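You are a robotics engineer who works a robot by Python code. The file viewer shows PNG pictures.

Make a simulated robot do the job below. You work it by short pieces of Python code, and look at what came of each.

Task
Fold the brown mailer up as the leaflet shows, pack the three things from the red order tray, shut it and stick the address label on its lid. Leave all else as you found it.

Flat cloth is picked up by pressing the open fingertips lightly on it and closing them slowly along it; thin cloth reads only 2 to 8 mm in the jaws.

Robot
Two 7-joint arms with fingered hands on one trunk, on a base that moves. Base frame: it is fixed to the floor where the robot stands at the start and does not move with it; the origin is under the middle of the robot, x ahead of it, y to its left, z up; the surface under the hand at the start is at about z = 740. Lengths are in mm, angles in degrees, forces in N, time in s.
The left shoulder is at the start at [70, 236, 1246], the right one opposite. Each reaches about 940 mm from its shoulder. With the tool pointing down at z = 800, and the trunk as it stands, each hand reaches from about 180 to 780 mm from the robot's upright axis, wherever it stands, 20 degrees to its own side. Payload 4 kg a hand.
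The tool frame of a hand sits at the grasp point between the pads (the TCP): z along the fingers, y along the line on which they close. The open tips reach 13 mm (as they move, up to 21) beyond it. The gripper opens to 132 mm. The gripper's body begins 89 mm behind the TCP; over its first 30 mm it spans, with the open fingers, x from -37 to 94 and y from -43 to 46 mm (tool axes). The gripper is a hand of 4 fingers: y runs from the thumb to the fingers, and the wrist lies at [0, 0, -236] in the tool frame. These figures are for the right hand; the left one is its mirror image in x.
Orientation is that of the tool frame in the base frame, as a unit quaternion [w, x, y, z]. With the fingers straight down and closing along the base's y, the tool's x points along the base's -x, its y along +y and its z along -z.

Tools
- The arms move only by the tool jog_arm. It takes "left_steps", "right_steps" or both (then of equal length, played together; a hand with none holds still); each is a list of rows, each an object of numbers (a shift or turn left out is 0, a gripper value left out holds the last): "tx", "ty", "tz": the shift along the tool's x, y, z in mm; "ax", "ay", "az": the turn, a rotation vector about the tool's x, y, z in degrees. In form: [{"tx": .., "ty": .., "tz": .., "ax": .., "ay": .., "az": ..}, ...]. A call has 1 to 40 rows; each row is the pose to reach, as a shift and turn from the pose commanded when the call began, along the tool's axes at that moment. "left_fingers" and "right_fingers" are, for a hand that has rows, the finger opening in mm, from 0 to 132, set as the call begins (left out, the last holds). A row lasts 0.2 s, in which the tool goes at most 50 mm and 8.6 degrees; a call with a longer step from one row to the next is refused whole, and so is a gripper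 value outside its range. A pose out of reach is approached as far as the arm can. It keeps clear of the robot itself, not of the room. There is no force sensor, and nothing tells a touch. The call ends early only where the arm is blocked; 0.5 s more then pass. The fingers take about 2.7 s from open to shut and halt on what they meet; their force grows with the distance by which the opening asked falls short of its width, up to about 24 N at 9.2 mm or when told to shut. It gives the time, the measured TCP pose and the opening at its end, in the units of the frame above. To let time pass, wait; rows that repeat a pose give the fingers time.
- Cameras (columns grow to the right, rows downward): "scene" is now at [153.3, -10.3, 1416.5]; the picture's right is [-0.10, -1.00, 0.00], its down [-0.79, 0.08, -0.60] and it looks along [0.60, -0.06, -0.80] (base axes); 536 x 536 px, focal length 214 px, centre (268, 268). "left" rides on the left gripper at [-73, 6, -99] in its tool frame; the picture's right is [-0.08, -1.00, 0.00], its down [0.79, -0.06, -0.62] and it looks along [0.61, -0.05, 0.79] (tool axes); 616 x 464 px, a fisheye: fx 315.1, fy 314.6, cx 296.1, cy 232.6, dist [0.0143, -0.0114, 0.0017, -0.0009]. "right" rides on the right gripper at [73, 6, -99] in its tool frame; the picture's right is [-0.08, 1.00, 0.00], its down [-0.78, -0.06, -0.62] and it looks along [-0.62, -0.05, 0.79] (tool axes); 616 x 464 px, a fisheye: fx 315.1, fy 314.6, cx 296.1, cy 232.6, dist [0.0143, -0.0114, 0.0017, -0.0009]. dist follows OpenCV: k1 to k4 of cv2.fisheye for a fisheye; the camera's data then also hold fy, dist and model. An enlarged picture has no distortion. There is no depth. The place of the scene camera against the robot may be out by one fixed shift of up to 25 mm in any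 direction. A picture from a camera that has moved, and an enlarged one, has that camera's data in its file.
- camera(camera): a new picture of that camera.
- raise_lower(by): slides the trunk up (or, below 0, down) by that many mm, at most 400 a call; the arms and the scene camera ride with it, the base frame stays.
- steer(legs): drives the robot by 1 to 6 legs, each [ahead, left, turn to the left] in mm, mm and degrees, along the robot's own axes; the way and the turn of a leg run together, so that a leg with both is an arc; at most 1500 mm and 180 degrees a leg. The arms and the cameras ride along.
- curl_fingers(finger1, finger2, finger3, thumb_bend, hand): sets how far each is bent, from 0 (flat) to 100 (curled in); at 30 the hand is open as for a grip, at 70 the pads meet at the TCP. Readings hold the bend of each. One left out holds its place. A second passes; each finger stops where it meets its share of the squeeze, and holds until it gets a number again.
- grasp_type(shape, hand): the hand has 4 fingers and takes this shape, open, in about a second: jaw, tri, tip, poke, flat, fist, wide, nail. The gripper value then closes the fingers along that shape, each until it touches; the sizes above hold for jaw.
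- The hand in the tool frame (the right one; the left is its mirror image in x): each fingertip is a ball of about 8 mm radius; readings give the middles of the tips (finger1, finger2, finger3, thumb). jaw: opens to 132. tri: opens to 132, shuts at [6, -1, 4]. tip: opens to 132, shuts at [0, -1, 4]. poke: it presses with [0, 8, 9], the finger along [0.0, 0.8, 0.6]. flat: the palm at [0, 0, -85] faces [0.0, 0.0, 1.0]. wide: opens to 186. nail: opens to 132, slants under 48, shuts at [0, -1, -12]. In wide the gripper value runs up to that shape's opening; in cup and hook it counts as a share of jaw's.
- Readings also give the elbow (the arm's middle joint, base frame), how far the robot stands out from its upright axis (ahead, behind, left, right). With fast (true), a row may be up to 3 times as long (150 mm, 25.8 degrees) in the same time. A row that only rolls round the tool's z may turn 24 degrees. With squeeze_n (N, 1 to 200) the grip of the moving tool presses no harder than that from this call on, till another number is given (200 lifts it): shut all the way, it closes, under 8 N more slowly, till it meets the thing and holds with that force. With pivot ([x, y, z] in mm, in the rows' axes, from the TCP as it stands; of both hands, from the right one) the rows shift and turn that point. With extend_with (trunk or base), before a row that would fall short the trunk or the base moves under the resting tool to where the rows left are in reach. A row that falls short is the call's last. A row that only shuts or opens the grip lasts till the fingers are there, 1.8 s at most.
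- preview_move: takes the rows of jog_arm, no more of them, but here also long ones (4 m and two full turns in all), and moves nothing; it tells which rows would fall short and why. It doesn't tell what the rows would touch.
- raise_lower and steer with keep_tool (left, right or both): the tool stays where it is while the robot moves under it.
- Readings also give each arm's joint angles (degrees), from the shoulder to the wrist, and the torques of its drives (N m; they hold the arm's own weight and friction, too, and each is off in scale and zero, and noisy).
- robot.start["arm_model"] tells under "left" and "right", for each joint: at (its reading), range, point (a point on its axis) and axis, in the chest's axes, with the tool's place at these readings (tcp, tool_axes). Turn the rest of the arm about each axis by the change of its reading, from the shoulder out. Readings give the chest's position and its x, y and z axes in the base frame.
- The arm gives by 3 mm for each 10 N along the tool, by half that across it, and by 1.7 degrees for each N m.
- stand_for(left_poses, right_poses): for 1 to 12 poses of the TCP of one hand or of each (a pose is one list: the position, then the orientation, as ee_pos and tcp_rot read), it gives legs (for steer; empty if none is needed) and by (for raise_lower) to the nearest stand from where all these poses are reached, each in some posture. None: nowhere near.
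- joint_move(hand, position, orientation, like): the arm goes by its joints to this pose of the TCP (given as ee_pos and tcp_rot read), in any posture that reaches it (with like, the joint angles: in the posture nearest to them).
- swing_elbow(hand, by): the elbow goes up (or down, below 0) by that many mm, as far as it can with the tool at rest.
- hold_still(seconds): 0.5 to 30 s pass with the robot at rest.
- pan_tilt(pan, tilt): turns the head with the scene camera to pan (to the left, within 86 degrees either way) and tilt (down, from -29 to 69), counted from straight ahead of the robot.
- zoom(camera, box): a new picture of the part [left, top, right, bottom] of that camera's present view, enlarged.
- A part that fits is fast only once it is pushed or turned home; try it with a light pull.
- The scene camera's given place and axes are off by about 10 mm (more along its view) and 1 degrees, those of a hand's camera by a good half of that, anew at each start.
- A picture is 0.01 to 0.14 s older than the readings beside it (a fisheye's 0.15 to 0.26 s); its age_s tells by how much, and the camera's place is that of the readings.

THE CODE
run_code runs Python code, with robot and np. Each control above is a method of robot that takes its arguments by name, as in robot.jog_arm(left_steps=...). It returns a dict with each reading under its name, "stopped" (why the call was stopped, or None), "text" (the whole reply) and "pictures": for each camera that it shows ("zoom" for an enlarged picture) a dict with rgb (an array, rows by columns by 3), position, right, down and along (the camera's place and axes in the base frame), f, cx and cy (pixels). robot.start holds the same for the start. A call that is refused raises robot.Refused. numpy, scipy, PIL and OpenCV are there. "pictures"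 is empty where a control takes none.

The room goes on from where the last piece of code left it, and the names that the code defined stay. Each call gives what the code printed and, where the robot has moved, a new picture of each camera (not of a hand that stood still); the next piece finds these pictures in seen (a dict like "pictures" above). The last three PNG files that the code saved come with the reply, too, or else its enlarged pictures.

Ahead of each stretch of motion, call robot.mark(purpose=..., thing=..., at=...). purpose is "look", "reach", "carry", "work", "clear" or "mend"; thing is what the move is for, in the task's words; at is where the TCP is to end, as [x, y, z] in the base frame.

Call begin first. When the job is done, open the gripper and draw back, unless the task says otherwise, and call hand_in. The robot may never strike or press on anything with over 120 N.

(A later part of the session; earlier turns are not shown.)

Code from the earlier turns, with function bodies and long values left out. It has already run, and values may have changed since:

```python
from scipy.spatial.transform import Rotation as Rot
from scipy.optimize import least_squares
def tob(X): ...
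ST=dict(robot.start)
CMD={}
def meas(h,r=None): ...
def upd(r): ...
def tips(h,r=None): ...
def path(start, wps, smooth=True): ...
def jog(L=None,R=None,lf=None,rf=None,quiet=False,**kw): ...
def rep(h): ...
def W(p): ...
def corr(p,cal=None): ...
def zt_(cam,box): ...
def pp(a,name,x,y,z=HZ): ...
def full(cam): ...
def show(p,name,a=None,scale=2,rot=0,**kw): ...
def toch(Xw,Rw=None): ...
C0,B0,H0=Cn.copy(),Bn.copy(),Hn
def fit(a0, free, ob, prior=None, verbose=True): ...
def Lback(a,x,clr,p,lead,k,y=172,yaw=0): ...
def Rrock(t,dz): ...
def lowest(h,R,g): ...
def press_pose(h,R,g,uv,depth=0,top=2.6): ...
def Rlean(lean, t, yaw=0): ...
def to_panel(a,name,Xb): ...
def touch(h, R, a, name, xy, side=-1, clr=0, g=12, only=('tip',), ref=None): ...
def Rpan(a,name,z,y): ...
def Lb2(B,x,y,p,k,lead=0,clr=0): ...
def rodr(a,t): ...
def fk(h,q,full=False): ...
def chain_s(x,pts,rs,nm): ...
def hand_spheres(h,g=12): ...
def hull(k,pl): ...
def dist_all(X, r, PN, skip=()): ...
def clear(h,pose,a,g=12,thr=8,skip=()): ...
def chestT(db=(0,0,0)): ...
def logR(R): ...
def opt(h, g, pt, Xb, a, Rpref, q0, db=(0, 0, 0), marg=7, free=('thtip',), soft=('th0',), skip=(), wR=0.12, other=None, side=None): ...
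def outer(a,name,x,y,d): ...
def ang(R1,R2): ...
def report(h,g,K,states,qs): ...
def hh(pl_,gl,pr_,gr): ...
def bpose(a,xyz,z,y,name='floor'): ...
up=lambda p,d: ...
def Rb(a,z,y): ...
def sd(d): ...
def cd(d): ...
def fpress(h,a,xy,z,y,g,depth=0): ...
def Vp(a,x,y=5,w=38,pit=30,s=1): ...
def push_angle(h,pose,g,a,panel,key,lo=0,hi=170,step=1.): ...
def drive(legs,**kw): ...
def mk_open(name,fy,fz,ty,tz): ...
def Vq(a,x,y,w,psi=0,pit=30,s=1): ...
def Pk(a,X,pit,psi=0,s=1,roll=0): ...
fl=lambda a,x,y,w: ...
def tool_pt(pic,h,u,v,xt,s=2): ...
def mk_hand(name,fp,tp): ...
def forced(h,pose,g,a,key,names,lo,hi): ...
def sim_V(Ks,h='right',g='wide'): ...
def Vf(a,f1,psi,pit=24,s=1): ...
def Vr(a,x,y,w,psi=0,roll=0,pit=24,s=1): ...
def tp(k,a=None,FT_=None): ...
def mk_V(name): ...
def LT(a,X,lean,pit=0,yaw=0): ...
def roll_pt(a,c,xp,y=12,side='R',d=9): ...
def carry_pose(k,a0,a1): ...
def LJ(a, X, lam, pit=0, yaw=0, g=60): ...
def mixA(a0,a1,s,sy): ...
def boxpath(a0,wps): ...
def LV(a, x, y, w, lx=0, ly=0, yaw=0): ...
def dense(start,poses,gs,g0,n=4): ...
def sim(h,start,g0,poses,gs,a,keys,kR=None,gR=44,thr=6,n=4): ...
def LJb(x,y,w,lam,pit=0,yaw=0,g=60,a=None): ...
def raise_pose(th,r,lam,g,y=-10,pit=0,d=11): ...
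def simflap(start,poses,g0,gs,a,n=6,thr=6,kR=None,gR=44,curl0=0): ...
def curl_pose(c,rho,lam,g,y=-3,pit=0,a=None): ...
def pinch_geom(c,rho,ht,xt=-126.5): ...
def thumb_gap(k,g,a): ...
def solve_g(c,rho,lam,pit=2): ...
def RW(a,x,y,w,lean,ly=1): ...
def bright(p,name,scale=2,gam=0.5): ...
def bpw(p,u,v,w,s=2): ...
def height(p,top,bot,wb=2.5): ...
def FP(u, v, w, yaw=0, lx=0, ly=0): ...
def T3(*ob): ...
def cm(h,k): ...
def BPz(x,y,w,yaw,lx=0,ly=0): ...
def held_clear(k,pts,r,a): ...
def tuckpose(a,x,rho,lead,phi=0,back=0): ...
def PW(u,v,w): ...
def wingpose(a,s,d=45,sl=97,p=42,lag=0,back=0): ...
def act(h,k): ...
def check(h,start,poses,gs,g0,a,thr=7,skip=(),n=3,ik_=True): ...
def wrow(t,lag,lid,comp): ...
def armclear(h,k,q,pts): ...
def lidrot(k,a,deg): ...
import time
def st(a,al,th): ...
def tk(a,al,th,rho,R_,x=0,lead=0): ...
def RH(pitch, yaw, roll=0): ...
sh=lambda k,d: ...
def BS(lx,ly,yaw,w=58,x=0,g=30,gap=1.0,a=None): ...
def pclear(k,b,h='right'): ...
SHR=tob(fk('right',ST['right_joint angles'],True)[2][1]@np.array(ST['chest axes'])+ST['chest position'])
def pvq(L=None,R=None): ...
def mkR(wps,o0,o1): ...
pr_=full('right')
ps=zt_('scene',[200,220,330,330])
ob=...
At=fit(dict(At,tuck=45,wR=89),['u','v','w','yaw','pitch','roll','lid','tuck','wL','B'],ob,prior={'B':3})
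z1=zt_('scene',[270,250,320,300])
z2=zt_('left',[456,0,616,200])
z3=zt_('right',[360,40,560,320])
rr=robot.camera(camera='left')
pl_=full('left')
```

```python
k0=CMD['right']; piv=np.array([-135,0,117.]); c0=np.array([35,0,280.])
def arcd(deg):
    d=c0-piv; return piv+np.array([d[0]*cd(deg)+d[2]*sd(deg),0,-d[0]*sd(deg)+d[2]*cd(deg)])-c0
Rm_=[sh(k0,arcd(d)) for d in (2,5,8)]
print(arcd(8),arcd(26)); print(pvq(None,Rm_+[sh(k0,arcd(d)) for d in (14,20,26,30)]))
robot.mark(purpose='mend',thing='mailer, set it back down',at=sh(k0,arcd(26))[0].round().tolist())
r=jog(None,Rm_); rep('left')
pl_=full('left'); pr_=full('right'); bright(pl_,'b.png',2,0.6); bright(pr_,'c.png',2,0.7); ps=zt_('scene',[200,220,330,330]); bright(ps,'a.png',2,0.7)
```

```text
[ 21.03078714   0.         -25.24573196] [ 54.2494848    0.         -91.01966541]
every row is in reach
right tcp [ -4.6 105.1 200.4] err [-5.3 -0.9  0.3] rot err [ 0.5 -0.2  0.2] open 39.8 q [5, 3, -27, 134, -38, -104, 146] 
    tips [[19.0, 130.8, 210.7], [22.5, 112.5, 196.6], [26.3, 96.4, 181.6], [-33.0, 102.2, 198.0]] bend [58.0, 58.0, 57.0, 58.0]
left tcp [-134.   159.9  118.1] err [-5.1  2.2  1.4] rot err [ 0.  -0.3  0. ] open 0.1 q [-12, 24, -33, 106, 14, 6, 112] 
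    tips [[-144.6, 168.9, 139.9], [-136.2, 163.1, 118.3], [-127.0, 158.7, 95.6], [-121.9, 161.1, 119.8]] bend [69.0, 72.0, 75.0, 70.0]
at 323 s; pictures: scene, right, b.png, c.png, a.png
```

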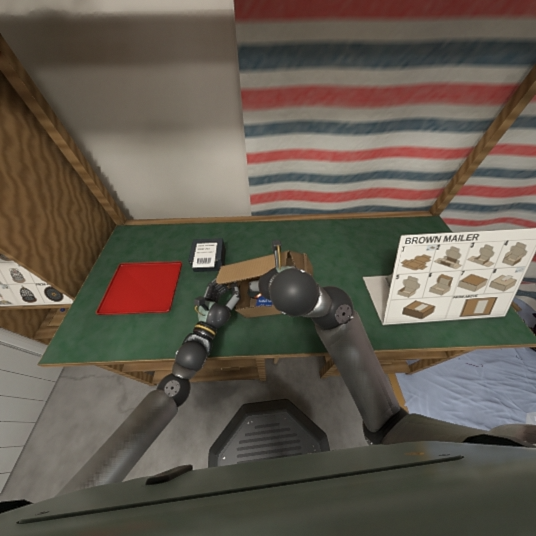

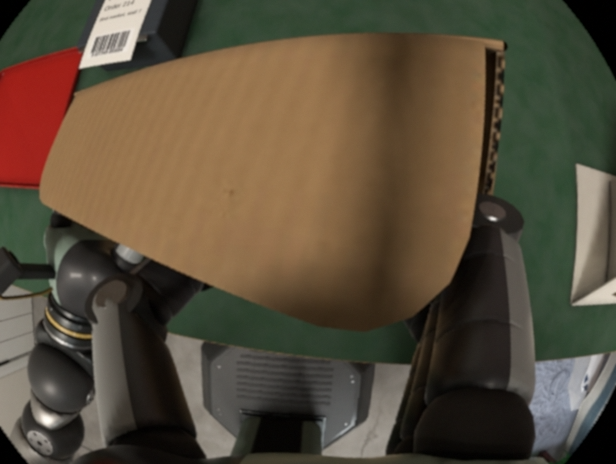

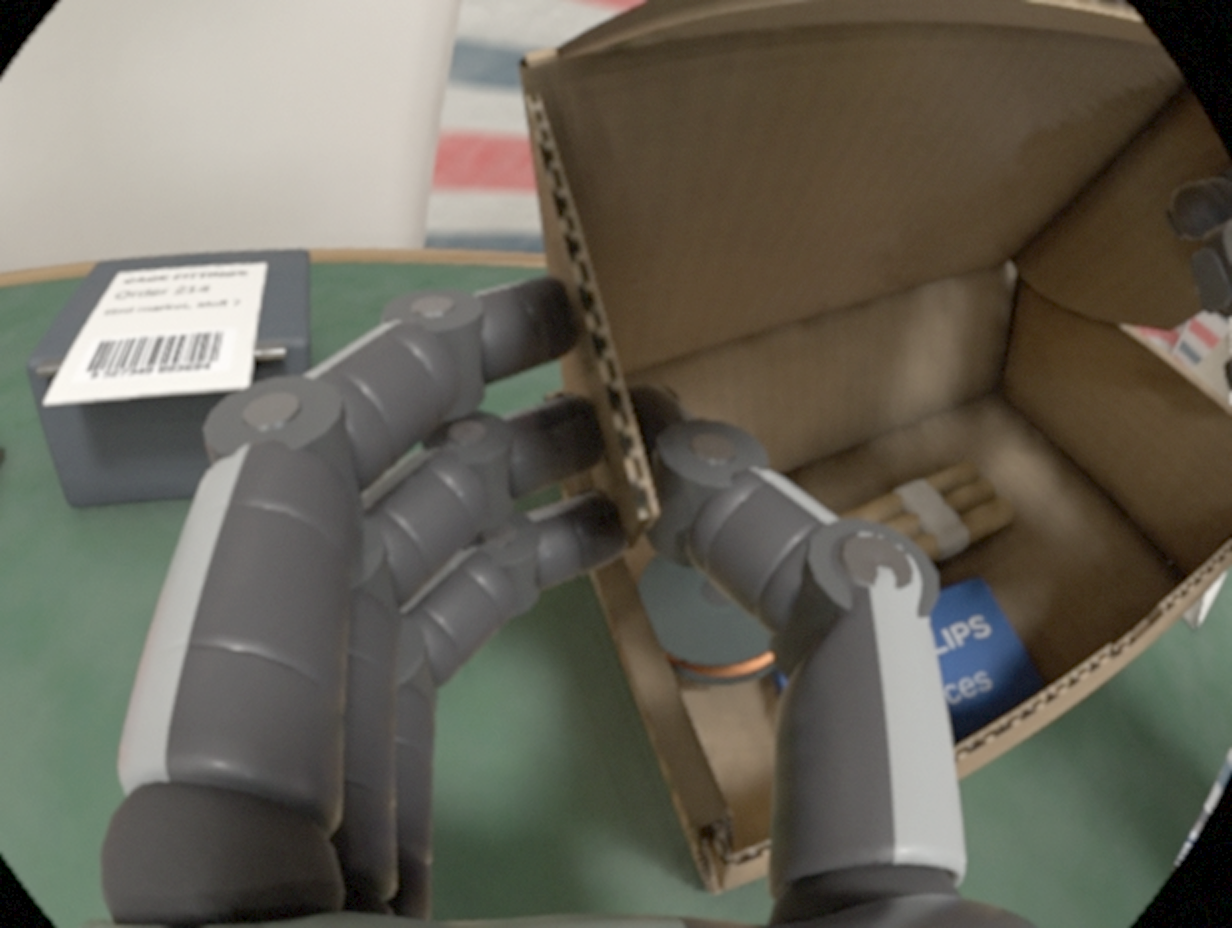

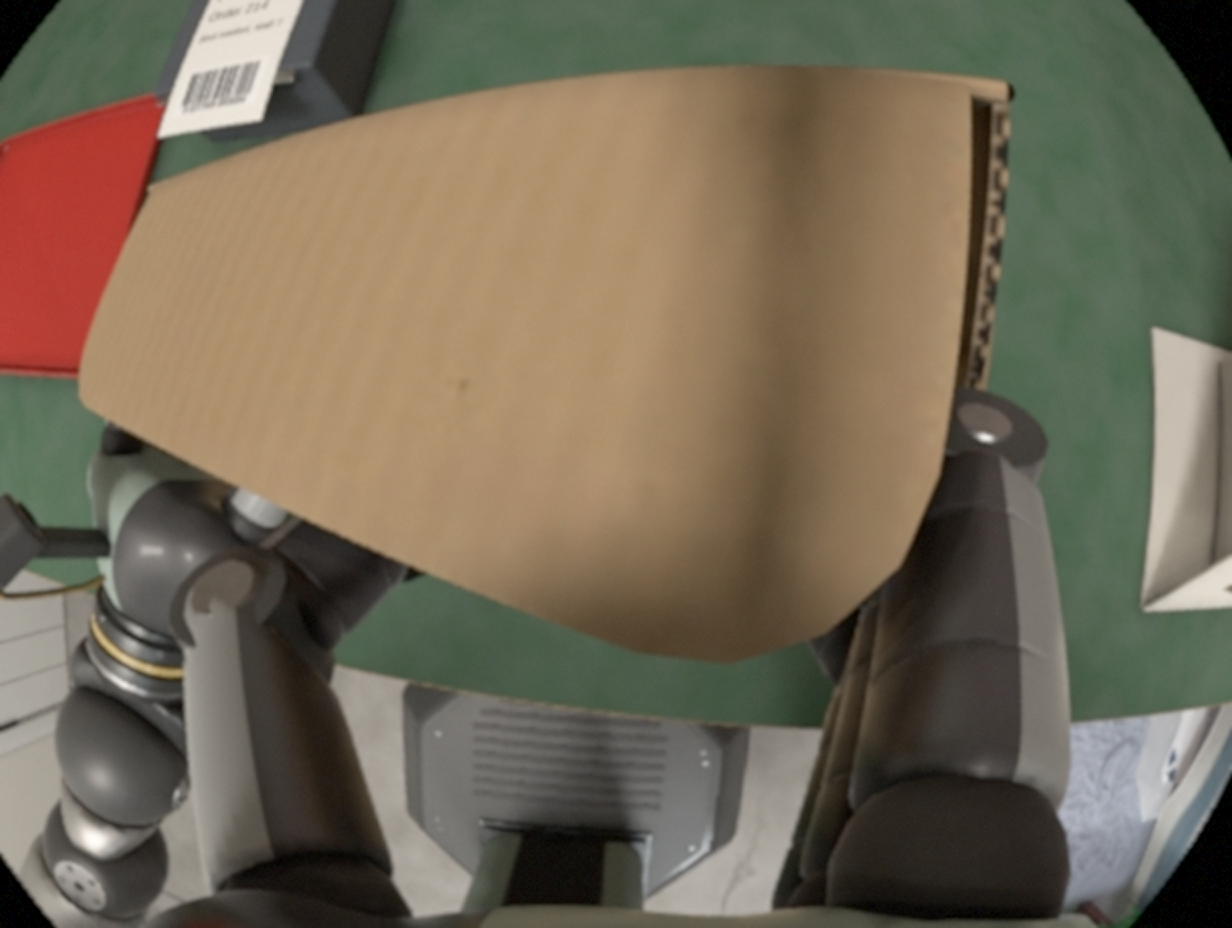

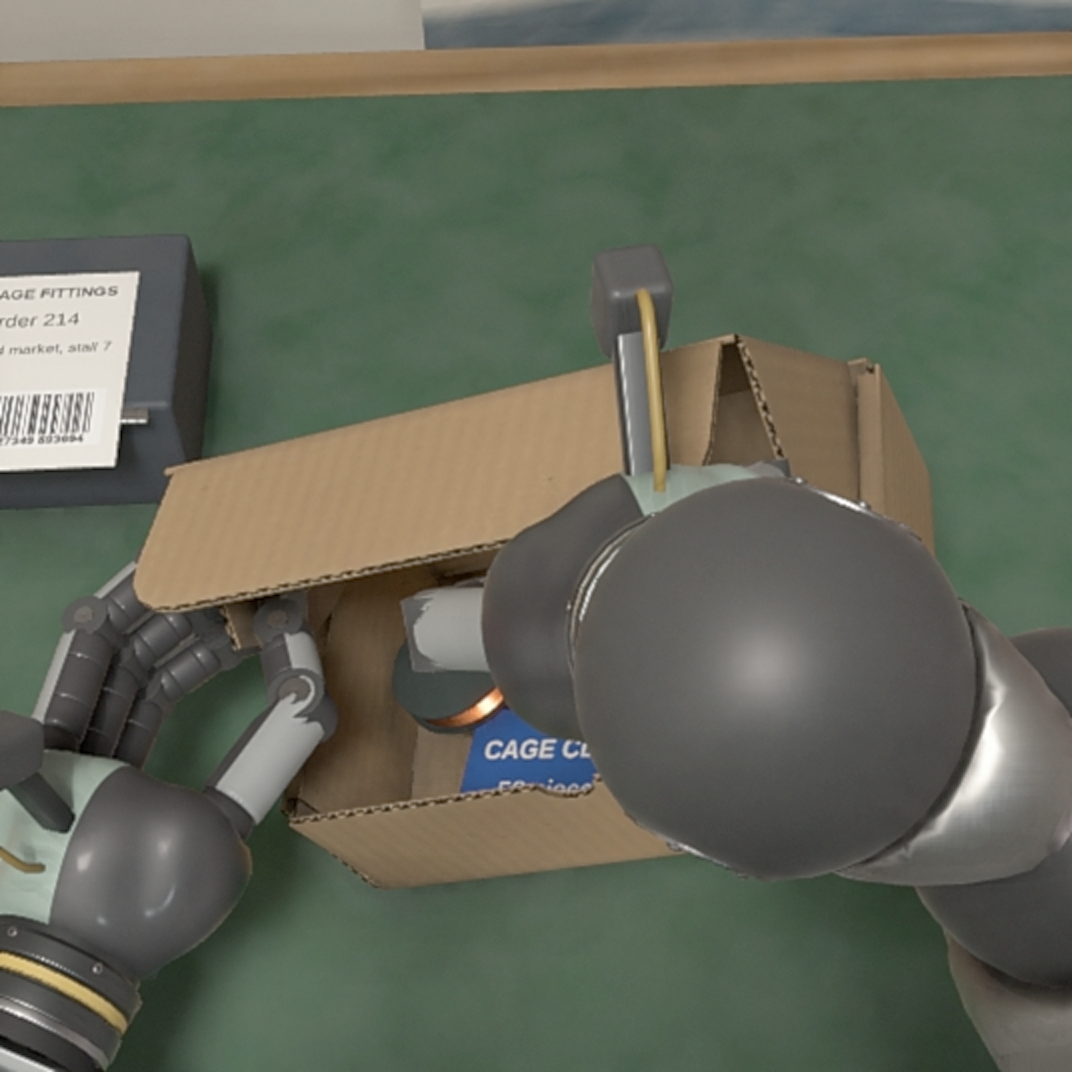

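```python
ob=[(ps,2,'lid',-107,300,166,470),(ps,2,'lid',107,300,736,336),(ps,2,'F',-114.5,-150.5,289,822),(ps,2,'floor',-117,-76,378,886),(ps,2,'SR',193,77.5,878,366),(ps,2,'wL',-172.5,271,238,648),(ps,2,'tuck',-82,370,160,608),(ps,2,'tuck',102,300,722,343),(ps,2,'F',0,-140,570,796),
(pl_,2,'lid',-107,300,525,62),(pl_,2,'wL',-172.5,271,650,522),(pl_,2,'floor',110,76,1000,392),(pl_,2,'SL',-193,-77.5,712,889),(pl_,2,'B',110,151,1008,263),(pl_,2,'wR',172.5,215,1175,328),
(pr_,2,'lid',-107,300,148,186),(pr_,2,'lid',107,300,1012,88),(pr_,2,'tuck',82,370,730,660),(pr_,2,'tuck',102,350,938,480)]
At=fit(dict(At,tuck=50,wR=89),['u','v','w','yaw','pitch','roll','lid','tuck','wL','B'],ob,prior={'B':3})
show(ps,'a.png',At,2); show(pl_,'b.png',At,2); show(pr_,'c.png',At,2)
for c in [(-117,-76),(-117,76),(117,-76),(117,76)]: print(c,pp(At,'floor',*c,0).round(1))
for X in tob(tips('right')): print(X.round(),to_panel(At,'tuck',X).round(1),to_panel(At,'wR',X).round(1))
print(clear('right',meas('right'),At,40,12))
for X in tob(tips('left')): print(X.round(),to_panel(At,'wL',X).round(1),to_panel(At,'floor',X).round(1))
```

```text
{'u': 23.2, 'v': 152.4, 'w': 50.9, 'yaw': -6.6, 'pitch': -0.7, 'roll': -24.1, 'lid': 45.2, 'tuck': 43.4, 'wL': 86.3, 'B': 82.1} res [1.0, 0.8, 1.3, 1.5, 0.8, 1.2, 2.8, 1.6, 1.9, 2.3, 1.3, 2.7, 6.7, 1.5, 5.8, 2.7, 2.2, 9.0, 2.1]
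(-117, -76) [-91.7  88.6   4.1]
(-117, 76) [-74.2 239.6   2.2]
(117, -76) [120.6  65.2  99.6]
(117, 76) [138.1 216.2  97.7]
[ 19. 131. 211.] [ 63.6 311.8  52.1] [151.1 273.9  45.6]
[ 23. 113. 197.] [ 62.8 326.7  70.1] [174.4 272.3  46.9]
[ 26.  96. 182.] [ 61.8 339.4  88.5] [196.5 268.8  48.3]
[-33. 102. 198.] [ 14.1 346.9  50. ] [172.8 300.8  95.5]
{'tuck': ('f12', 6)}
[-145.  169.  140.] [-134.4  264.8   -7.3] [-117.5   -3.9  150.1]
[-136.  163.  118.] [-152.2  248.9   -6.8] [-118.2   -8.5  126.6]
[-127.  159.   96.] [-169.7  231.1   -6.2] [-118.7  -11.6  101.9]
[-122.  161.  120.] [-154.4  245.5    7.1] [-104.4   -8.9  122.1]
at 323 s; pictures: a.png, b.png, c.png
```

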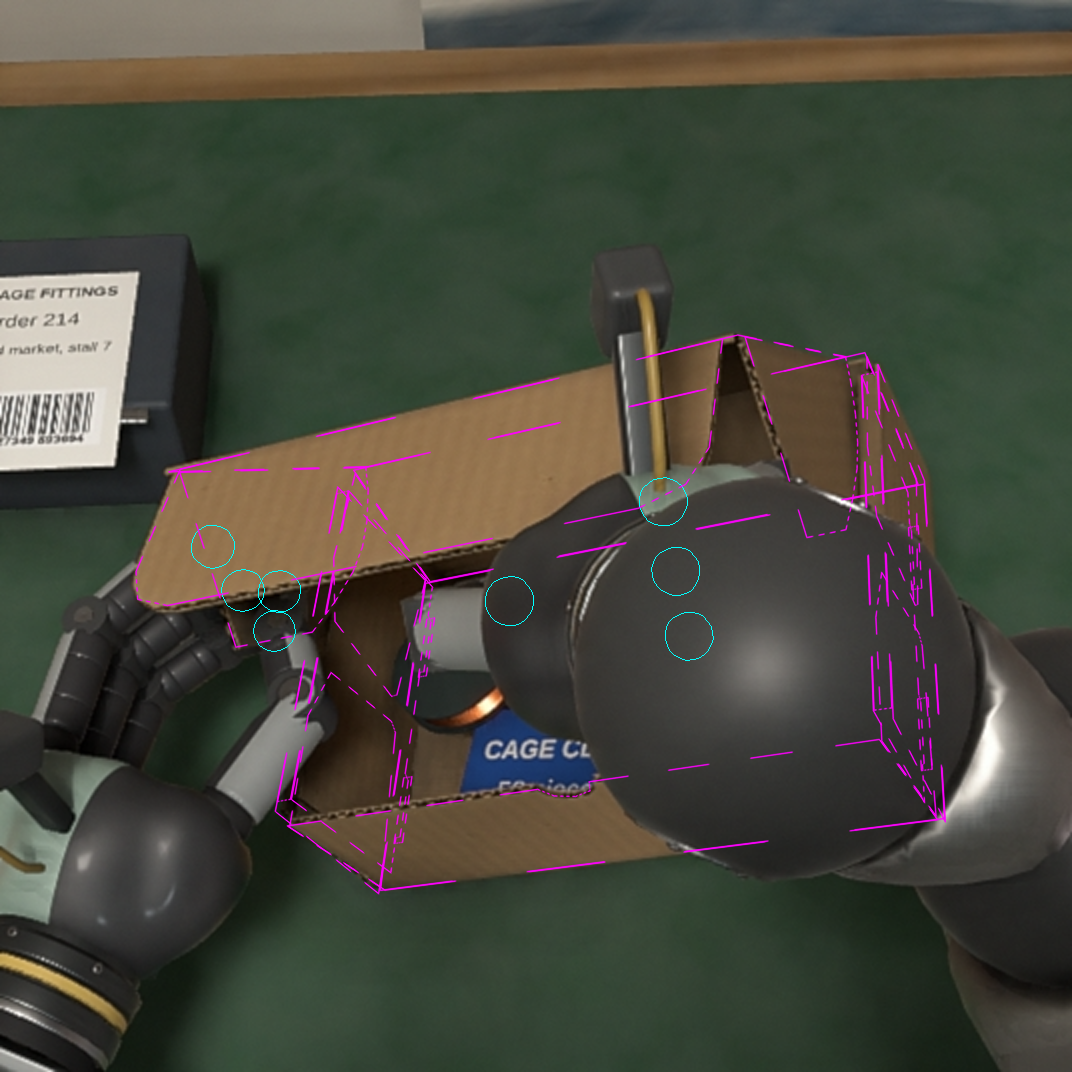

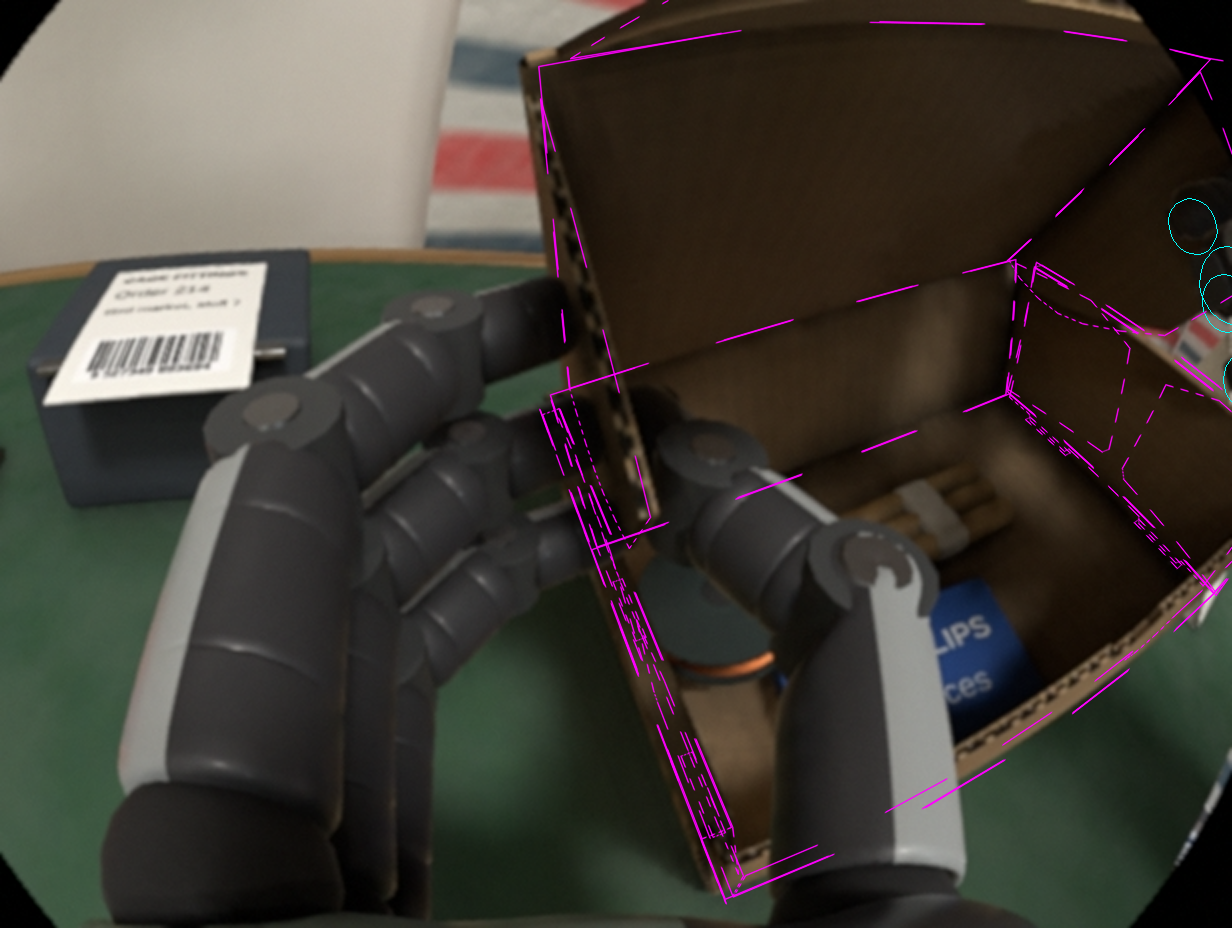

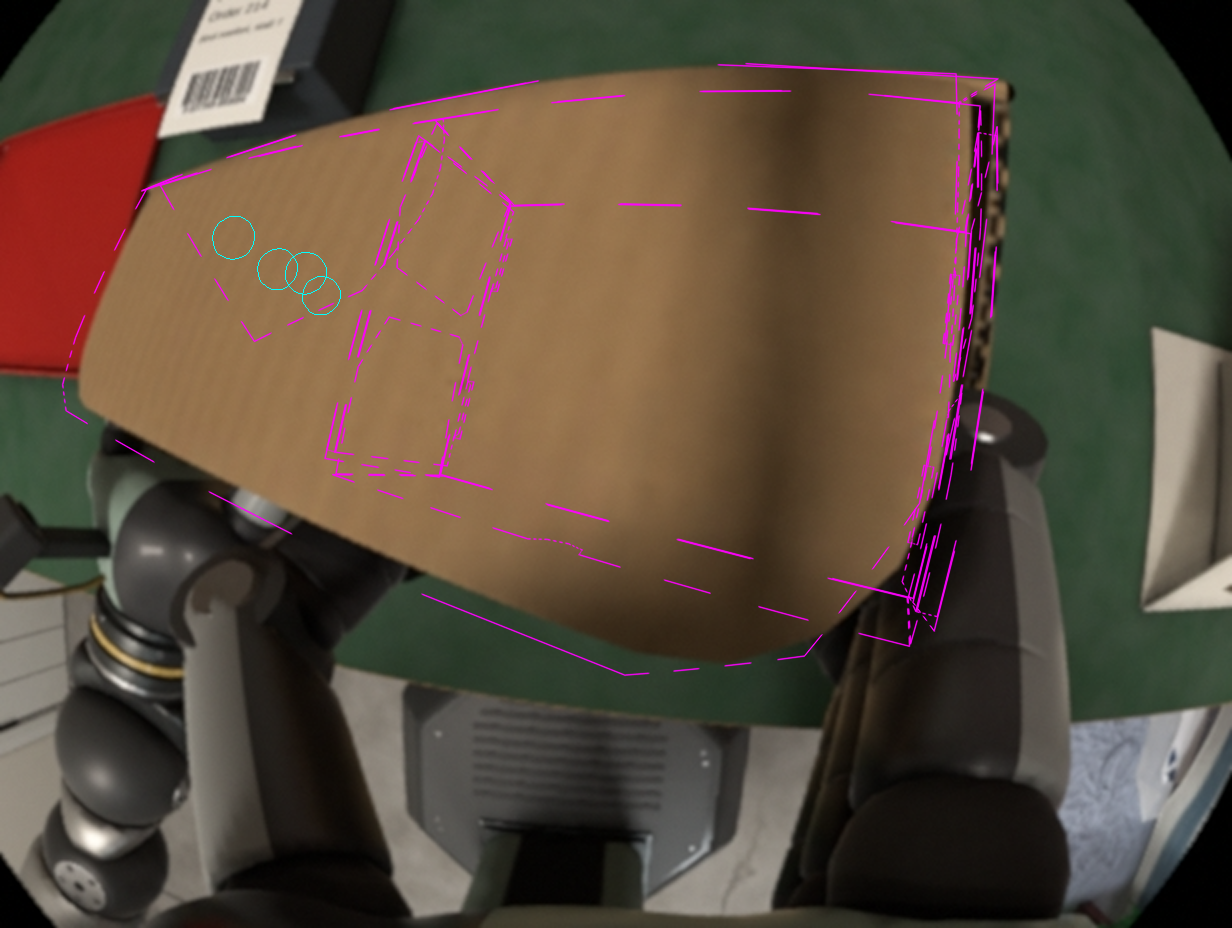

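```python
e0=pp(At,'floor',-117,-76,0); e1=pp(At,'floor',-117,76,0); ax_=(e1-e0); ax_[2]=0; ax_/=np.linalg.norm(ax_); em=(e0+e1)/2; em[2]=2
def rollX(X,deg): return em+Rot.from_rotvec(ax_*np.radians(deg)).as_matrix()@(np.array(X)-em)
def rollA(deg):
    c=rollX([At['u'],At['v'],At['w']],deg); return dict(At,u=c[0],v=c[1],w=c[2],roll=At['roll']+deg)
gp=(tob(tips('left'))[1]+tob(tips('left'))[3])/2
ph=[2,6,11,16,20,23,24.1]
Ld=[]
for d in ph:
    dd=rollX(gp,d)-gp; dd[2]=dd[2]*0.3-2.5*d/24; Ld.append(sh(CMD['left'],dd))
print([tob(k[0]).round().tolist() for k in Ld]); print(rollA(24.1))
tR=tob(CMD['right'][0]); Rd=[]
for i,d in enumerate(ph):
    s=(i+1)/len(ph); X=rollX(tR+np.array([0,-22,-14])*min(1,s*2.5),d)
    Rd.append((W(X),RH(52-32*s,10+4*s,10*s)))
Aend=rollA(24.1)
Rd2=path(Rd[-1],[(W([105,40,122]),RH(12,16,8),2),(W([190,35,125]),RH(14,14,3),2)])
As=[rollA(d) for d in ph]+[Aend]*len(Rd2)
print([tob(k[0]).round().tolist() for k in Rd+Rd2]); print([round(np.linalg.norm(tob(k[0]-236*k[1][:,2])-SHR)) for k in Rd+Rd2])
check('right',CMD['right'],Rd+Rd2,[40]*len(As),40,As,thr=14,ik_=False,n=1)
print([hh(l,4,k,40)[2] for l,k in zip(Ld,Rd)]); print(pvq(Ld,Rd+Rd2))
```

```text
[[-125.0, 157.0, 117.0], [-116.0, 156.0, 117.0], [-106.0, 155.0, 118.0], [-95.0, 154.0, 117.0], [-86.0, 153.0, 117.0], [-80.0, 152.0, 117.0], [-77.0, 152.0, 117.0]]
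{'u': np.float64(33.78727781630158), 'v': np.float64(151.17501016152124), 'w': np.float64(3.0272452852483536), 'yaw': -6.6, 'B': 82.1, 'lid': 45.2, 'wL': 86.3, 'F': 84.5, 'eBR': 90, 'eFR': 90, 'SR': 88, 'rR': 90, 'IR': 90, 'wR': 89, 'eFL': 90, 'eBL': 90, 'SL': 88, 'rL': 90, 'IL': 90, 'tuck': 43.4, 'roll': 0.0, 'pitch': -0.7}
[[7.0, 97.0, 192.0], [20.0, 88.0, 179.0], [34.0, 80.0, 165.0], [47.0, 79.0, 154.0], [58.0, 77.0, 143.0], [65.0, 77.0, 135.0], [67.0, 76.0, 132.0], [81.0, 54.0, 125.0], [105.0, 40.0, 122.0], [141.0, 33.0, 122.0], [190.0, 35.0, 125.0]]
[318, 306, 302, 306, 315, 327, 340, 346, 354, 345, 342]
right 7.0 [ 81.  54. 125.] {'F': ('f3tip', 11)} 0
right 8.0 [105.  40. 122.] {'F': ('f3tip', 11), 'eFR': ('f30', 11), 'SR': ('f3tip', 14), 'IR': ('f3tip', 13)} 0
right 11 rows, steps 49.1 4.8 q end [5, 3, -27, 134, -38, -104, 146]
[84, 81, 78, 76, 75, 74, 74]
right hand would fall short: row 3, 4, 5, 6, 7, 8, 9, 10, 11 (row 3: joint 7 at its end (1 is at the shoulder); short by 20.0 mm and 4.0 degrees; another posture of the arm reaches the last pose; with extend_with the robot looks f
at 323 s; pictures: scene
```

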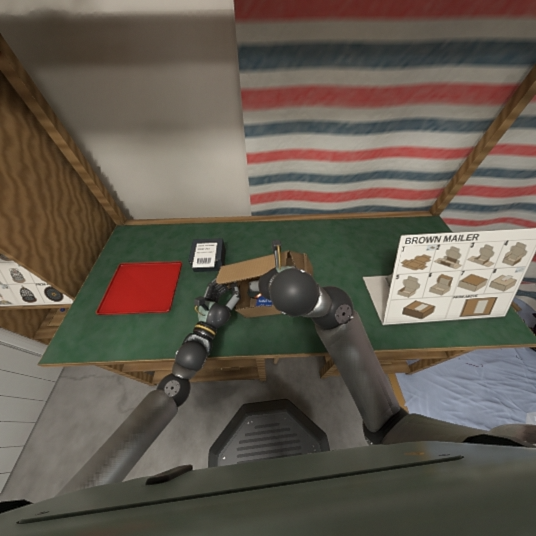

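```python
def mkD(dp,dy,dr,off,o2,o3):
    Rd=[]
    for i,d in enumerate(ph):
        s=(i+1)/len(ph); X=rollX(tR+np.array(off)*min(1,s*2.5),d)
        Rd.append((W(X),RH(52+dp*s,10+dy*s,dr*s)))
    return Rd+path(Rd[-1],[(W([105,42,126]),RH(*o2),2),(W([188,38,128]),RH(*o3),2)])
for args in [(-32,-8,0,[0,-16,-14],(12,4,0),(12,8,0)),(-34,-12,-6,[0,-14,-14],(10,0,-5),(10,5,0)),(-34,-4,-10,[0,-14,-14],(10,8,-10),(10,10,-5))]:
    Rd=mkD(*args); print(args,[round(np.linalg.norm(tob(k[0]-236*k[1][:,2])-SHR)) for k in Rd])
    check('right',CMD['right'],Rd,[40]*len(As),40,As,thr=12,ik_=False,n=1); print(pvq(Ld,Rd))
```

```text
(-32, -8, 0, [0, -16, -14], (12, 4, 0), (12, 8, 0)) [321, 313, 312, 317, 327, 340, 354, 354, 356, 347, 344]
right 11 rows, steps 47.7 4.7 q end [5, 3, -27, 134, -38, -104, 146]
right hand would fall short: row 3, 4, 5, 6, 7, 8, 9, 10, 11 (row 3: joint 7 at its end (1 is at the shoulder); short by 19.0 mm and 4.0 degrees; another posture of the arm reaches the last pose; with extend_with the robot looks f
(-34, -12, -6, [0, -14, -14], (10, 0, -5), (10, 5, 0)) [322, 315, 315, 322, 334, 350, 366, 366, 367, 355, 350]
right 11 rows, steps 47.7 5.1 q end [5, 3, -27, 134, -38, -104, 146]
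right hand would fall short: row 3, 4, 5, 6, 7, 8, 9, 10, 11 (row 3: joint 7 at its end (1 is at the shoulder); short by 7.0 mm and 2.0 degrees; another posture of the arm reaches the last pose; with extend_with the robot looks fo
(-34, -4, -10, [0, -14, -14], (10, 8, -10), (10, 10, -5)) [321, 312, 311, 316, 326, 340, 355, 356, 360, 353, 352]
right 11 rows, steps 47.7 5.0 q end [5, 3, -27, 134, -38, -104, 146]
right hand would fall short: row 4, 5, 6, 7, 8, 9, 10, 11 (row 4: joint 3, 7 at its end (1 is at the shoulder); short by 19.0 mm and 6.0 degrees; another posture of the arm reaches the last pose; with extend_with the robot looks f
at 323 s; pictures: scene
```

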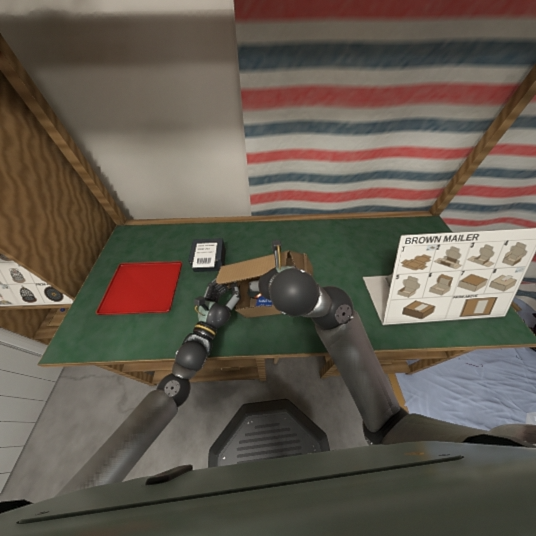

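```python
def mkD(pp_,off,tail):
    Rd=[]
    for i,d in enumerate(ph):
        s=(i+1)/len(ph); X=rollX(tR+np.array(off)*min(1,s*2),d)
        Rd.append((W(X),RH(*pp_[i])))
    return Rd+path(Rd[-1],[(W(p),RH(*o),n) for p,o,n in tail])
for args in [([(52,10,0)]*3+[(50,9,0),(46,8,0),(40,7,0),(33,6,0)],[0,-6,-14],[([100,50,122],(18,6,0),2),([188,42,126],(12,10,0),2)]),
             ([(52,8,0),(52,5,0),(51,2,0),(48,0,0),(43,0,0),(37,0,0),(30,0,0)],[0,-6,-14],[([100,50,122],(16,0,0),2),([188,42,126],(12,4,0),2)]),
             ([(52,10,0)]*7,[0,-6,-14],[([95,70,112],(40,6,0),2),([185,55,110],(30,6,0),2)])]:
    Rd=mkD(*args); print([round(np.linalg.norm(tob(k[0]-236*k[1][:,2])-SHR)) for k in Rd])
    check('right',CMD['right'],Rd,[40]*len(As),40,As,thr=12,ik_=False,n=1); print(pvq(Ld,Rd))
```

```text
[329, 325, 322, 319, 318, 320, 328, 331, 342, 341, 347]
right 0.0 [  7. 104. 193.] {'tuck': ('f12', 8)} 0
right 1.0 [ 20. 100. 182.] {'tuck': ('f12', 4)} 0
right 2.0 [ 34.  97. 167.] {'tuck': ('f12', -1)} 0
right 3.0 [ 48.  95. 154.] {'tuck': ('f12', 0)} 0
right 4.0 [ 58.  93. 144.] {'tuck': ('f12', 2)} 0
right 5.0 [ 65.  93. 136.] {'tuck': ('f12', 7)} 0
right 8.0 [100.  50. 122.] {'IR': ('f30', 12)} 0
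right 11 rows, steps 51.7 7.5 q end [5, 3, -27, 134, -38, -104, 146]
right hand would fall short: row 7, 8, 9, 10, 11 (row 7: joint 3, 7 at its end (1 is at the shoulder); short by 5.0 mm and 8.0 degrees; another posture of the arm reaches the last pose; with extend_with the robot looks for a place
[331, 330, 329, 327, 326, 330, 340, 345, 354, 348, 346]
right 0.0 [  7. 104. 193.] {'tuck': ('f12', 8)} 0
right 1.0 [ 20. 100. 182.] {'tuck': ('f12', 4)} 0
right 2.0 [ 34.  97. 167.] {'tuck': ('f12', 4)} 0
right 3.0 [ 48.  95. 154.] {'tuck': ('f12', 6)} 0
right 4.0 [ 58.  93. 144.] {'tuck': ('f12', 8)} 0
right 8.0 [100.  50. 122.] {'IR': ('f3tip', 12)} 0
right 11 rows, steps 51.7 7.0 q end [5, 3, -27, 134, -38, -104, 146]
right hand would fall short: row 6, 7, 8, 9, 10, 11 (row 6: joint 3, 7 at its end (1 is at the shoulder); short by 6.0 mm and 4.0 degrees; another posture of the arm reaches the last pose; with extend_with the robot looks for a pl
[329, 325, 322, 321, 321, 322, 323, 318, 315, 309, 311]
right 0.0 [  7. 104. 193.] {'tuck': ('f12', 8)} 0
right 1.0 [ 20. 100. 182.] {'tuck': ('f12', 4)} 0
right 2.0 [ 34.  97. 167.] {'tuck': ('f12', -1)} 0
right 3.0 [ 48.  95. 154.] {'tuck': ('f12', -4)} 0
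right 4.0 [ 58.  93. 144.] {'tuck': ('f12', -7)} 0
right 5.0 [ 65.  93. 136.] {'tuck': ('f12', -8)} 0
right 6.0 [ 67.  92. 133.] {'tuck': ('f12', -8)} 0
right 8.0 [ 95.  70. 112.] {'F': ('f3tip', 5), 'rR': ('f30', 9), 'IR': ('f30', 9), 'wR': ('f10', 9)} 0
right 9.0 [131.  62. 111.] {'F': ('f3tip', 12), 'SR': ('f3tip', 8), 'rR': ('f3tip', 8)} 0
right 11 rows, steps 54.9 6.3 q end [5, 3, -27, 134, -38, -104, 146]
right hand would fall short: row 8, 9, 10, 11 (row 8: joint 7 at its end (1 is at the shoulder); short by 8.0 mm and 2.0 degrees; another posture of the arm reaches the last pose; with extend_with the robot looks for a place from
at 323 s; pictures: scene
```

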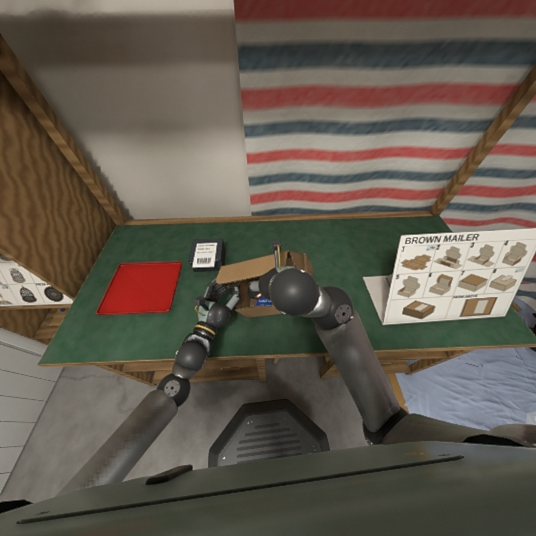

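```python
print(ST['right_joint angles'],tob(ST['right_elbow']).round(),[ (k,ST[k]) for k in ST if 'allow' in k])
def selfmotion(h,k,q0,dirn,n=8,step=10):
    p,r_,M,c=toch(k[0],k[1]); q=np.array(q0,float); out=[]
    def res(q): 
        P,R_=fk(h,q)[:2]; return np.r_[P-p,Rot.from_matrix(R_@r_.T).as_rotvec()*200]
    pv_=None
    for i in range(n):
        for _ in range(6):
            J=np.array([(res(q+np.eye(7)[j]*0.01)-res(q))/0.01 for j in range(7)]).T; q=q-np.linalg.pinv(J)@res(q)
        el=tob(M@fk(h,q,True)[2][3]+c); out.append((q.round().astype(int).tolist(),el.round().astype(int).tolist()))
        nv=np.linalg.svd(J)[2][-1]
        if pv_ is None: nv*=dirn*np.sign(nv[2])
        elif nv@pv_<0: nv=-nv
        pv_=nv; q=q+step*nv
    return out
for o in selfmotion('right',CMD['right'],ST['right_joint angles'],-1,10,14): print(o)
```

```text
[4.7, 3.2, -26.7, 134.4, -38.0, -103.9, 146.1] [ 207. -230.  162.] [("right joints allow a turn about the tool's z of", [30.0, -130.0]), ("left joints allow a turn about the tool's z of", [310.0, -80.0])]
([4, 3, -25, 134, -37, -103, 144], [204, -234, 162])
([6, 8, -30, 134, -26, -103, 141], [235, -218, 166])
([9, 14, -35, 135, -15, -102, 137], [263, -201, 174])
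([13, 18, -41, 135, -5, -102, 134], [287, -181, 185])
([17, 22, -48, 135, 6, -102, 131], [307, -160, 198])
([22, 26, -54, 135, 16, -102, 128], [323, -138, 214])
([28, 28, -62, 134, 26, -103, 125], [334, -116, 232])
([33, 30, -69, 134, 36, -103, 122], [342, -93, 251])
([40, 31, -77, 134, 45, -104, 120], [346, -71, 273])
([46, 32, -84, 134, 54, -105, 117], [346, -48, 295])
at 323 s; pictures: none, as the robot has not moved
```

```python
robot.mark(purpose='mend',thing='mailer, free the right arm to set it down',at=CMD['right'][0].round().tolist())
r=upd(robot.swing_elbow(hand='right',by=45)); print(r['stopped']); rep('right'); rep('left'); print(tob(ST['right_elbow']).round())
for args in [(-32,-4,8,[0,-20,-14],(12,10,5),(12,10,0)),(-32,0,0,[0,-20,-14],(12,12,0),(12,12,0))]:
    dp,dy,dr,off,o2,o3=args
    Rd=[(W(rollX(tR+np.array(off)*min(1,(i+1)/7*2.5),d)),RH(52+dp*(i+1)/7,10+dy*(i+1)/7,dr*(i+1)/7)) for i,d in enumerate(ph)]
    Rd+=path(Rd[-1],[(W([105,42,126]),RH(*o2),2),(W([186,38,128]),RH(*o3),2)])
    check('right',CMD['right'],Rd,[40]*len(As),40,As,thr=12,ik_=False,n=1); print(pvq(Ld,Rd))
```

```text
None
right tcp [ -4.5 105.2 200.1] err [-5.1 -0.9  0. ] rot err [ 0.5 -0.2  0.2] open 39.5 q [21, 24, -53, 135, 9, -103, 133] 
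    tips [[19.4, 130.5, 210.7], [22.6, 112.6, 196.3], [26.4, 96.4, 181.3], [-32.8, 102.3, 197.7]] bend [58.0, 58.0, 57.0, 58.0]
left tcp [-134.   159.7  118.1] err [-5.2  2.1  1.4] rot err [ 0.  -0.4 -0. ] open 0.1 q [-12, 24, -33, 106, 14, 6, 112] 
    tips [[-144.1, 168.5, 139.7], [-136.3, 163.0, 118.3], [-127.1, 158.5, 95.6], [-122.0, 160.9, 119.8]] bend [69.0, 73.0, 75.0, 70.0]
[ 320. -142.  207.]
right 11 rows, steps 46.5 4.9 q end [21, 24, -53, 135, 9, -103, 133]
right hand would fall short: row 3, 4, 5, 6, 7, 8, 9, 10, 11 (row 3: joint 7 at its end (1 is at the shoulder); short by 20.0 mm and 4.0 degrees; another posture of the arm reaches the last pose; with extend_with the robot looks f
right 11 rows, steps 46.5 4.6 q end [21, 24, -53, 135, 9, -103, 133]
right hand would fall short: row 3, 4, 5, 6, 7, 8, 9, 10, 11 (row 3: joint 7 at its end (1 is at the shoulder); short by 17.0 mm and 3.0 degrees; another posture of the arm reaches the last pose; with extend_with the robot looks f
at 325 s; pictures: scene
```

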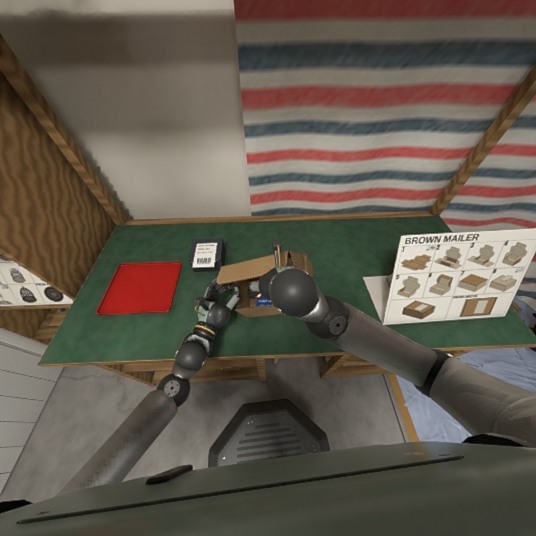

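```python
def mkD(pp_,offs,tail):
    Rd=[(W(rollX(tR+np.array(offs[i]),d)),RH(*pp_[i])) for i,d in enumerate(ph)]
    return Rd+path(Rd[-1],[(W(p),RH(*o),n) for p,o,n in tail])
offs=[[0,0,-6],[0,-1,-12],[0,-2,-16],[0,-4,-18],[0,-7,-18],[0,-10,-17],[0,-14,-15]]
for args in [([(51,8,0),(49,5,0),(46,2,0),(41,0,0),(35,0,0),(29,0,0),(22,0,0)],offs,[([100,50,124],(12,3,0),2),([186,42,126],(10,6,0),2)]),
             ([(51,7,3),(49,3,6),(46,-1,9),(41,-4,10),(35,-5,10),(29,-5,10),(22,-4,8)],offs,[([100,50,124],(12,0,4),2),([186,42,126],(10,6,0),2)])]:
    Rd=mkD(*args); print([round(np.linalg.norm(tob(k[0]-236*k[1][:,2])-SHR)) for k in Rd])
    check('right',CMD['right'],Rd,[40]*len(As),40,As,thr=12,ik_=False,n=1); print(pvq(Ld,Rd))
    q=ST['right_joint angles']
    for k in Rd:
        o=selfmotion('right',k,q,-1,1); q=o[0][0]; print('   ',o[0])
```

```text
[332, 330, 329, 330, 333, 341, 353, 357, 363, 355, 353]
right 0.0 [  7. 105. 191.] {'tuck': ('f12', 8), 'wR': ('f11', 12)} 0
right 1.0 [ 19. 103. 178.] {'tuck': ('f12', 7)} 0
right 2.0 [ 33. 100. 164.] {'tuck': ('f12', 10)} 0
right 11 rows, steps 50.5 7.0 q end [21, 24, -53, 135, 9, -103, 133]
right hand would fall short: row 4, 5, 6, 7, 8, 9, 10, 11 (row 4: joint 7 at its end (1 is at the shoulder); short by 6.0 mm and 2.0 degrees; another posture of the arm reaches the last pose; with extend_with the robot looks for a
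    ([21, 27, -54, 135, 9, -100, 136], [332, -147, 214])
    ([24, 33, -59, 135, 6, -98, 148], [360, -137, 233])
    ([30, 39, -68, 135, 0, -96, 165], [388, -117, 264])
    ([44, 43, -84, 135, -13, -95, 191], [405, -79, 311])
    ([58, 41, -101, 134, -28, -97, 219], [394, -35, 356])
    ([66, 36, -113, 132, -37, -103, 238], [368, -8, 375])
    ([68, 31, -121, 130, -41, -111, 249], [340, 7, 375])
    ([67, 28, -129, 129, -44, -119, 258], [324, 10, 368])
    ([67, 26, -136, 127, -47, -126, 266], [320, 10, 363])
    ([69, 29, -142, 129, -50, -129, 274], [335, 9, 375])
    ([73, 32, -151, 129, -55, -132, 286], [357, 6, 394])
[333, 332, 333, 336, 341, 349, 360, 363, 366, 356, 353]
right 0.0 [  7. 105. 191.] {'tuck': ('th2', 10), 'wR': ('f11', 11)} 0
right 11 rows, steps 50.5 7.5 q end [21, 24, -53, 135, 9, -103, 133]
right hand would fall short: row 4, 5, 6, 7, 8, 9, 10, 11 (row 4: joint 7 at its end (1 is at the shoulder); short by 15.0 mm and 5.0 degrees; another posture of the arm reaches the last pose; with extend_with the robot looks for 
    ([22, 27, -55, 134, 9, -101, 141], [333, -141, 217])
    ([26, 33, -61, 135, 6, -100, 157], [359, -127, 238])
    ([32, 38, -71, 134, 0, -99, 177], [382, -107, 266])
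    ([44, 41, -84, 134, -11, -99, 202], [393, -74, 305])
    ([54, 39, -98, 133, -23, -102, 224], [385, -42, 336])
    ([61, 36, -109, 131, -31, -106, 241], [366, -18, 353])
    ([64, 31, -117, 129, -37, -113, 252], [341, -1, 360])
    ([64, 28, -125, 128, -41, -120, 260], [327, 3, 355])
    ([65, 27, -132, 127, -45, -127, 267], [324, 3, 354])
    ([68, 30, -140, 128, -50, -129, 275], [340, 4, 369])
    ([72, 33, -150, 129, -56, -132, 286], [361, 3, 392])
at 325 s; pictures: scene
```

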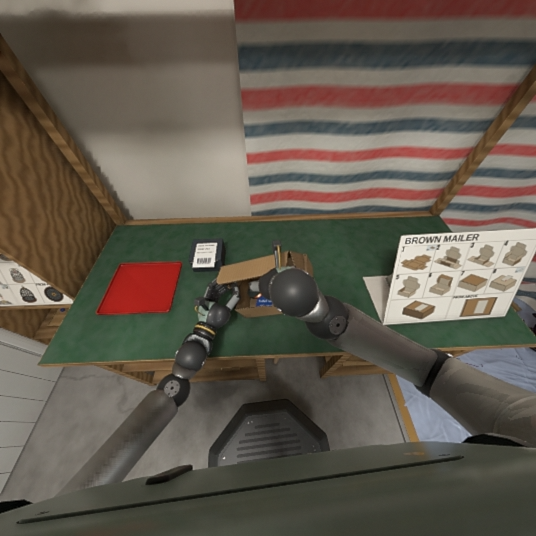

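```python
def fkw(h,q):
    M=np.array(ST['chest axes']).T; c=np.array(ST['chest position']); P,R_=fk(h,q)[:2]; return M@P+c,M@R_
print(tob(fkw('right',ST['right_joint angles'])[0]),tob(meas('right')[0]))
def ypr(R_):
    Rb_=B0.T@R_; z=Rb_[:,2]; pitch=np.degrees(np.arcsin(-z[2])); yaw=np.degrees(np.arctan2(-z[0],z[1])); d=Rot.from_matrix(RH(pitch,yaw).T@R_).as_rotvec()[2]
    return round(pitch),round(yaw),round(np.degrees(d))
def jplan(h,Xs,q6s,q0,wo=0.3,os_=None):
    q=np.array(q0,float); P0,R0_=fkw(h,q); dP=CMD[h][0]-P0; dR=R0_.T@CMD[h][1]; out=[];qs=[]
    for i,(X,q6) in enumerate(zip(Xs,q6s)):
        qp=q.copy()
        def f(q):
            P,R_=fkw(h,q); e=[(P+dP-W(X))*3,(q-qp)*np.array([1,1,1,1,1,0,1])*.5,[(q[5]-q6)*2,max(0,q[3]-135)*3]]
            if os_: e.append(np.degrees(Rot.from_matrix(RH(*os_[i]).T@R_@dR).as_rotvec())*wo)
            return np.concatenate(e)
        q=least_squares(f,q).x; P,R_=fkw(h,q); out.append((P+dP,R_@dR)); qs.append(q.round().astype(int).tolist())
    return out,qs
Xs=[rollX(tR+np.array(offs[i]),d) for i,d in enumerate(ph)]+[[82,62,126],[105,46,125],[142,40,126],[186,42,128]]
q6s=[-100,-95,-89,-83,-77,-71,-65,-59,-53,-48,-44]
for wo in (0,0.15,0.3):
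    Rd,qs=jplan('right',Xs,q6s,ST['right_joint angles'],wo,[(51,8,0),(49,5,0),(46,2,0),(41,0,0),(35,0,0),(29,0,0),(22,0,0),(17,0,0),(12,0,0),(10,0,0),(10,5,0)])
    print([ypr(k[1]) for k in Rd]); print(qs[::2]); check('right',CMD['right'],Rd,[40]*len(As),40,As,thr=10,ik_=False,n=1); print(pvq(Ld,Rd))
```

```text
[ -6.02604678 100.9049878  203.10613735] [ -4.49922226 105.15627828 200.1       ]
[(52, 10, 0), (51, 11, -1), (49, 12, -1), (48, 14, 0), (46, 16, 0), (45, 19, 2), (42, 22, 4), (41, 25, 5), (40, 26, 5), (39, 24, 4), (38, 20, 1)]
[[20, 26, -53, 135, 9, -100, 133], [15, 34, -53, 137, 10, -90, 133], [9, 43, -53, 138, 12, -78, 133], [5, 50, -53, 139, 14, -65, 133], [-3, 63, -55, 143, 22, -51, 133], [-10, 78, -57, 143, 35, -40, 133]]
right 0.0 [  7. 105. 191.] {'tuck': ('f12', 7)} 0
right 1.0 [ 19. 103. 178.] {'tuck': ('f12', 5)} 0
right 2.0 [ 33. 101. 163.] {'tuck': ('f12', 2)} 0
right 3.0 [ 46.  97. 150.] {'tuck': ('f12', 0)} 0
right 4.0 [ 56.  93. 140.] {'tuck': ('f12', 0)} 0
right 5.0 [ 64.  89. 133.] {'tuck': ('f12', 1)} 0
right 6.0 [ 67.  85. 131.] {'tuck': ('f12', 5)} 0
right 11 rows, steps 44.2 3.9 q end [21, 24, -53, 135, 9, -103, 133]
every row is in reach
[(52, 10, 0), (51, 11, 1), (50, 13, 2), (48, 14, 3), (47, 16, 5), (45, 19, 7), (42, 22, 10), (41, 24, 12), (39, 25, 14), (37, 22, 14), (35, 16, 12)]
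[[20, 26, -53, 135, 9, -100, 133], [14, 34, -53, 137, 11, -90, 134], [8, 42, -53, 138, 14, -78, 135], [3, 49, -53, 139, 18, -65, 135], [-6, 61, -55, 143, 27, -51, 135], [-13, 72, -57, 143, 45, -40, 134]]
right 0.0 [  7. 105. 191.] {'tuck': ('f12', 8)} 0
right 1.0 [ 19. 103. 178.] {'tuck': ('f12', 6)} 0
right 2.0 [ 33. 101. 163.] {'tuck': ('f12', 4)} 0
right 3.0 [ 46.  97. 150.] {'tuck': ('f12', 3)} 0
right 4.0 [ 56.  93. 140.] {'tuck': ('f12', 3)} 0
right 5.0 [ 64.  89. 133.] {'tuck': ('f12', 5)} 0
right 6.0 [ 67.  85. 131.] {'tuck': ('f12', 10)} 0
right 11 rows, steps 44.2 5.5 q end [21, 24, -53, 135, 9, -103, 133]
every row is in reach
[(52, 10, 1), (51, 11, 2), (50, 13, 5), (48, 14, 7), (47, 17, 9), (45, 19, 11), (42, 22, 13), (41, 24, 15), (39, 24, 16), (37, 20, 15), (34, 14, 11)]
[[20, 26, -53, 135, 10, -100, 133], [14, 34, -53, 137, 12, -90, 135], [8, 42, -53, 138, 15, -78, 137], [3, 49, -53, 139, 19, -65, 137], [-6, 60, -56, 143, 31, -51, 134], [-13, 70, -58, 143, 49, -40, 129]]
right 0.0 [  7. 105. 191.] {'tuck': ('f12', 8)} 0
right 1.0 [ 19. 103. 178.] {'tuck': ('f12', 7)} 0
right 2.0 [ 33. 101. 163.] {'tuck': ('f12', 5)} 0
right 3.0 [ 46.  97. 150.] {'tuck': ('f12', 5)} 0
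right 4.0 [ 56.  93. 140.] {'tuck': ('f12', 6)} 0
right 5.0 [ 64.  89. 133.] {'tuck': ('f12', 7)} 0
right 11 rows, steps 44.2 5.6 q end [21, 24, -53, 135, 9, -103, 133]
every row is in reach
at 325 s; pictures: scene
```

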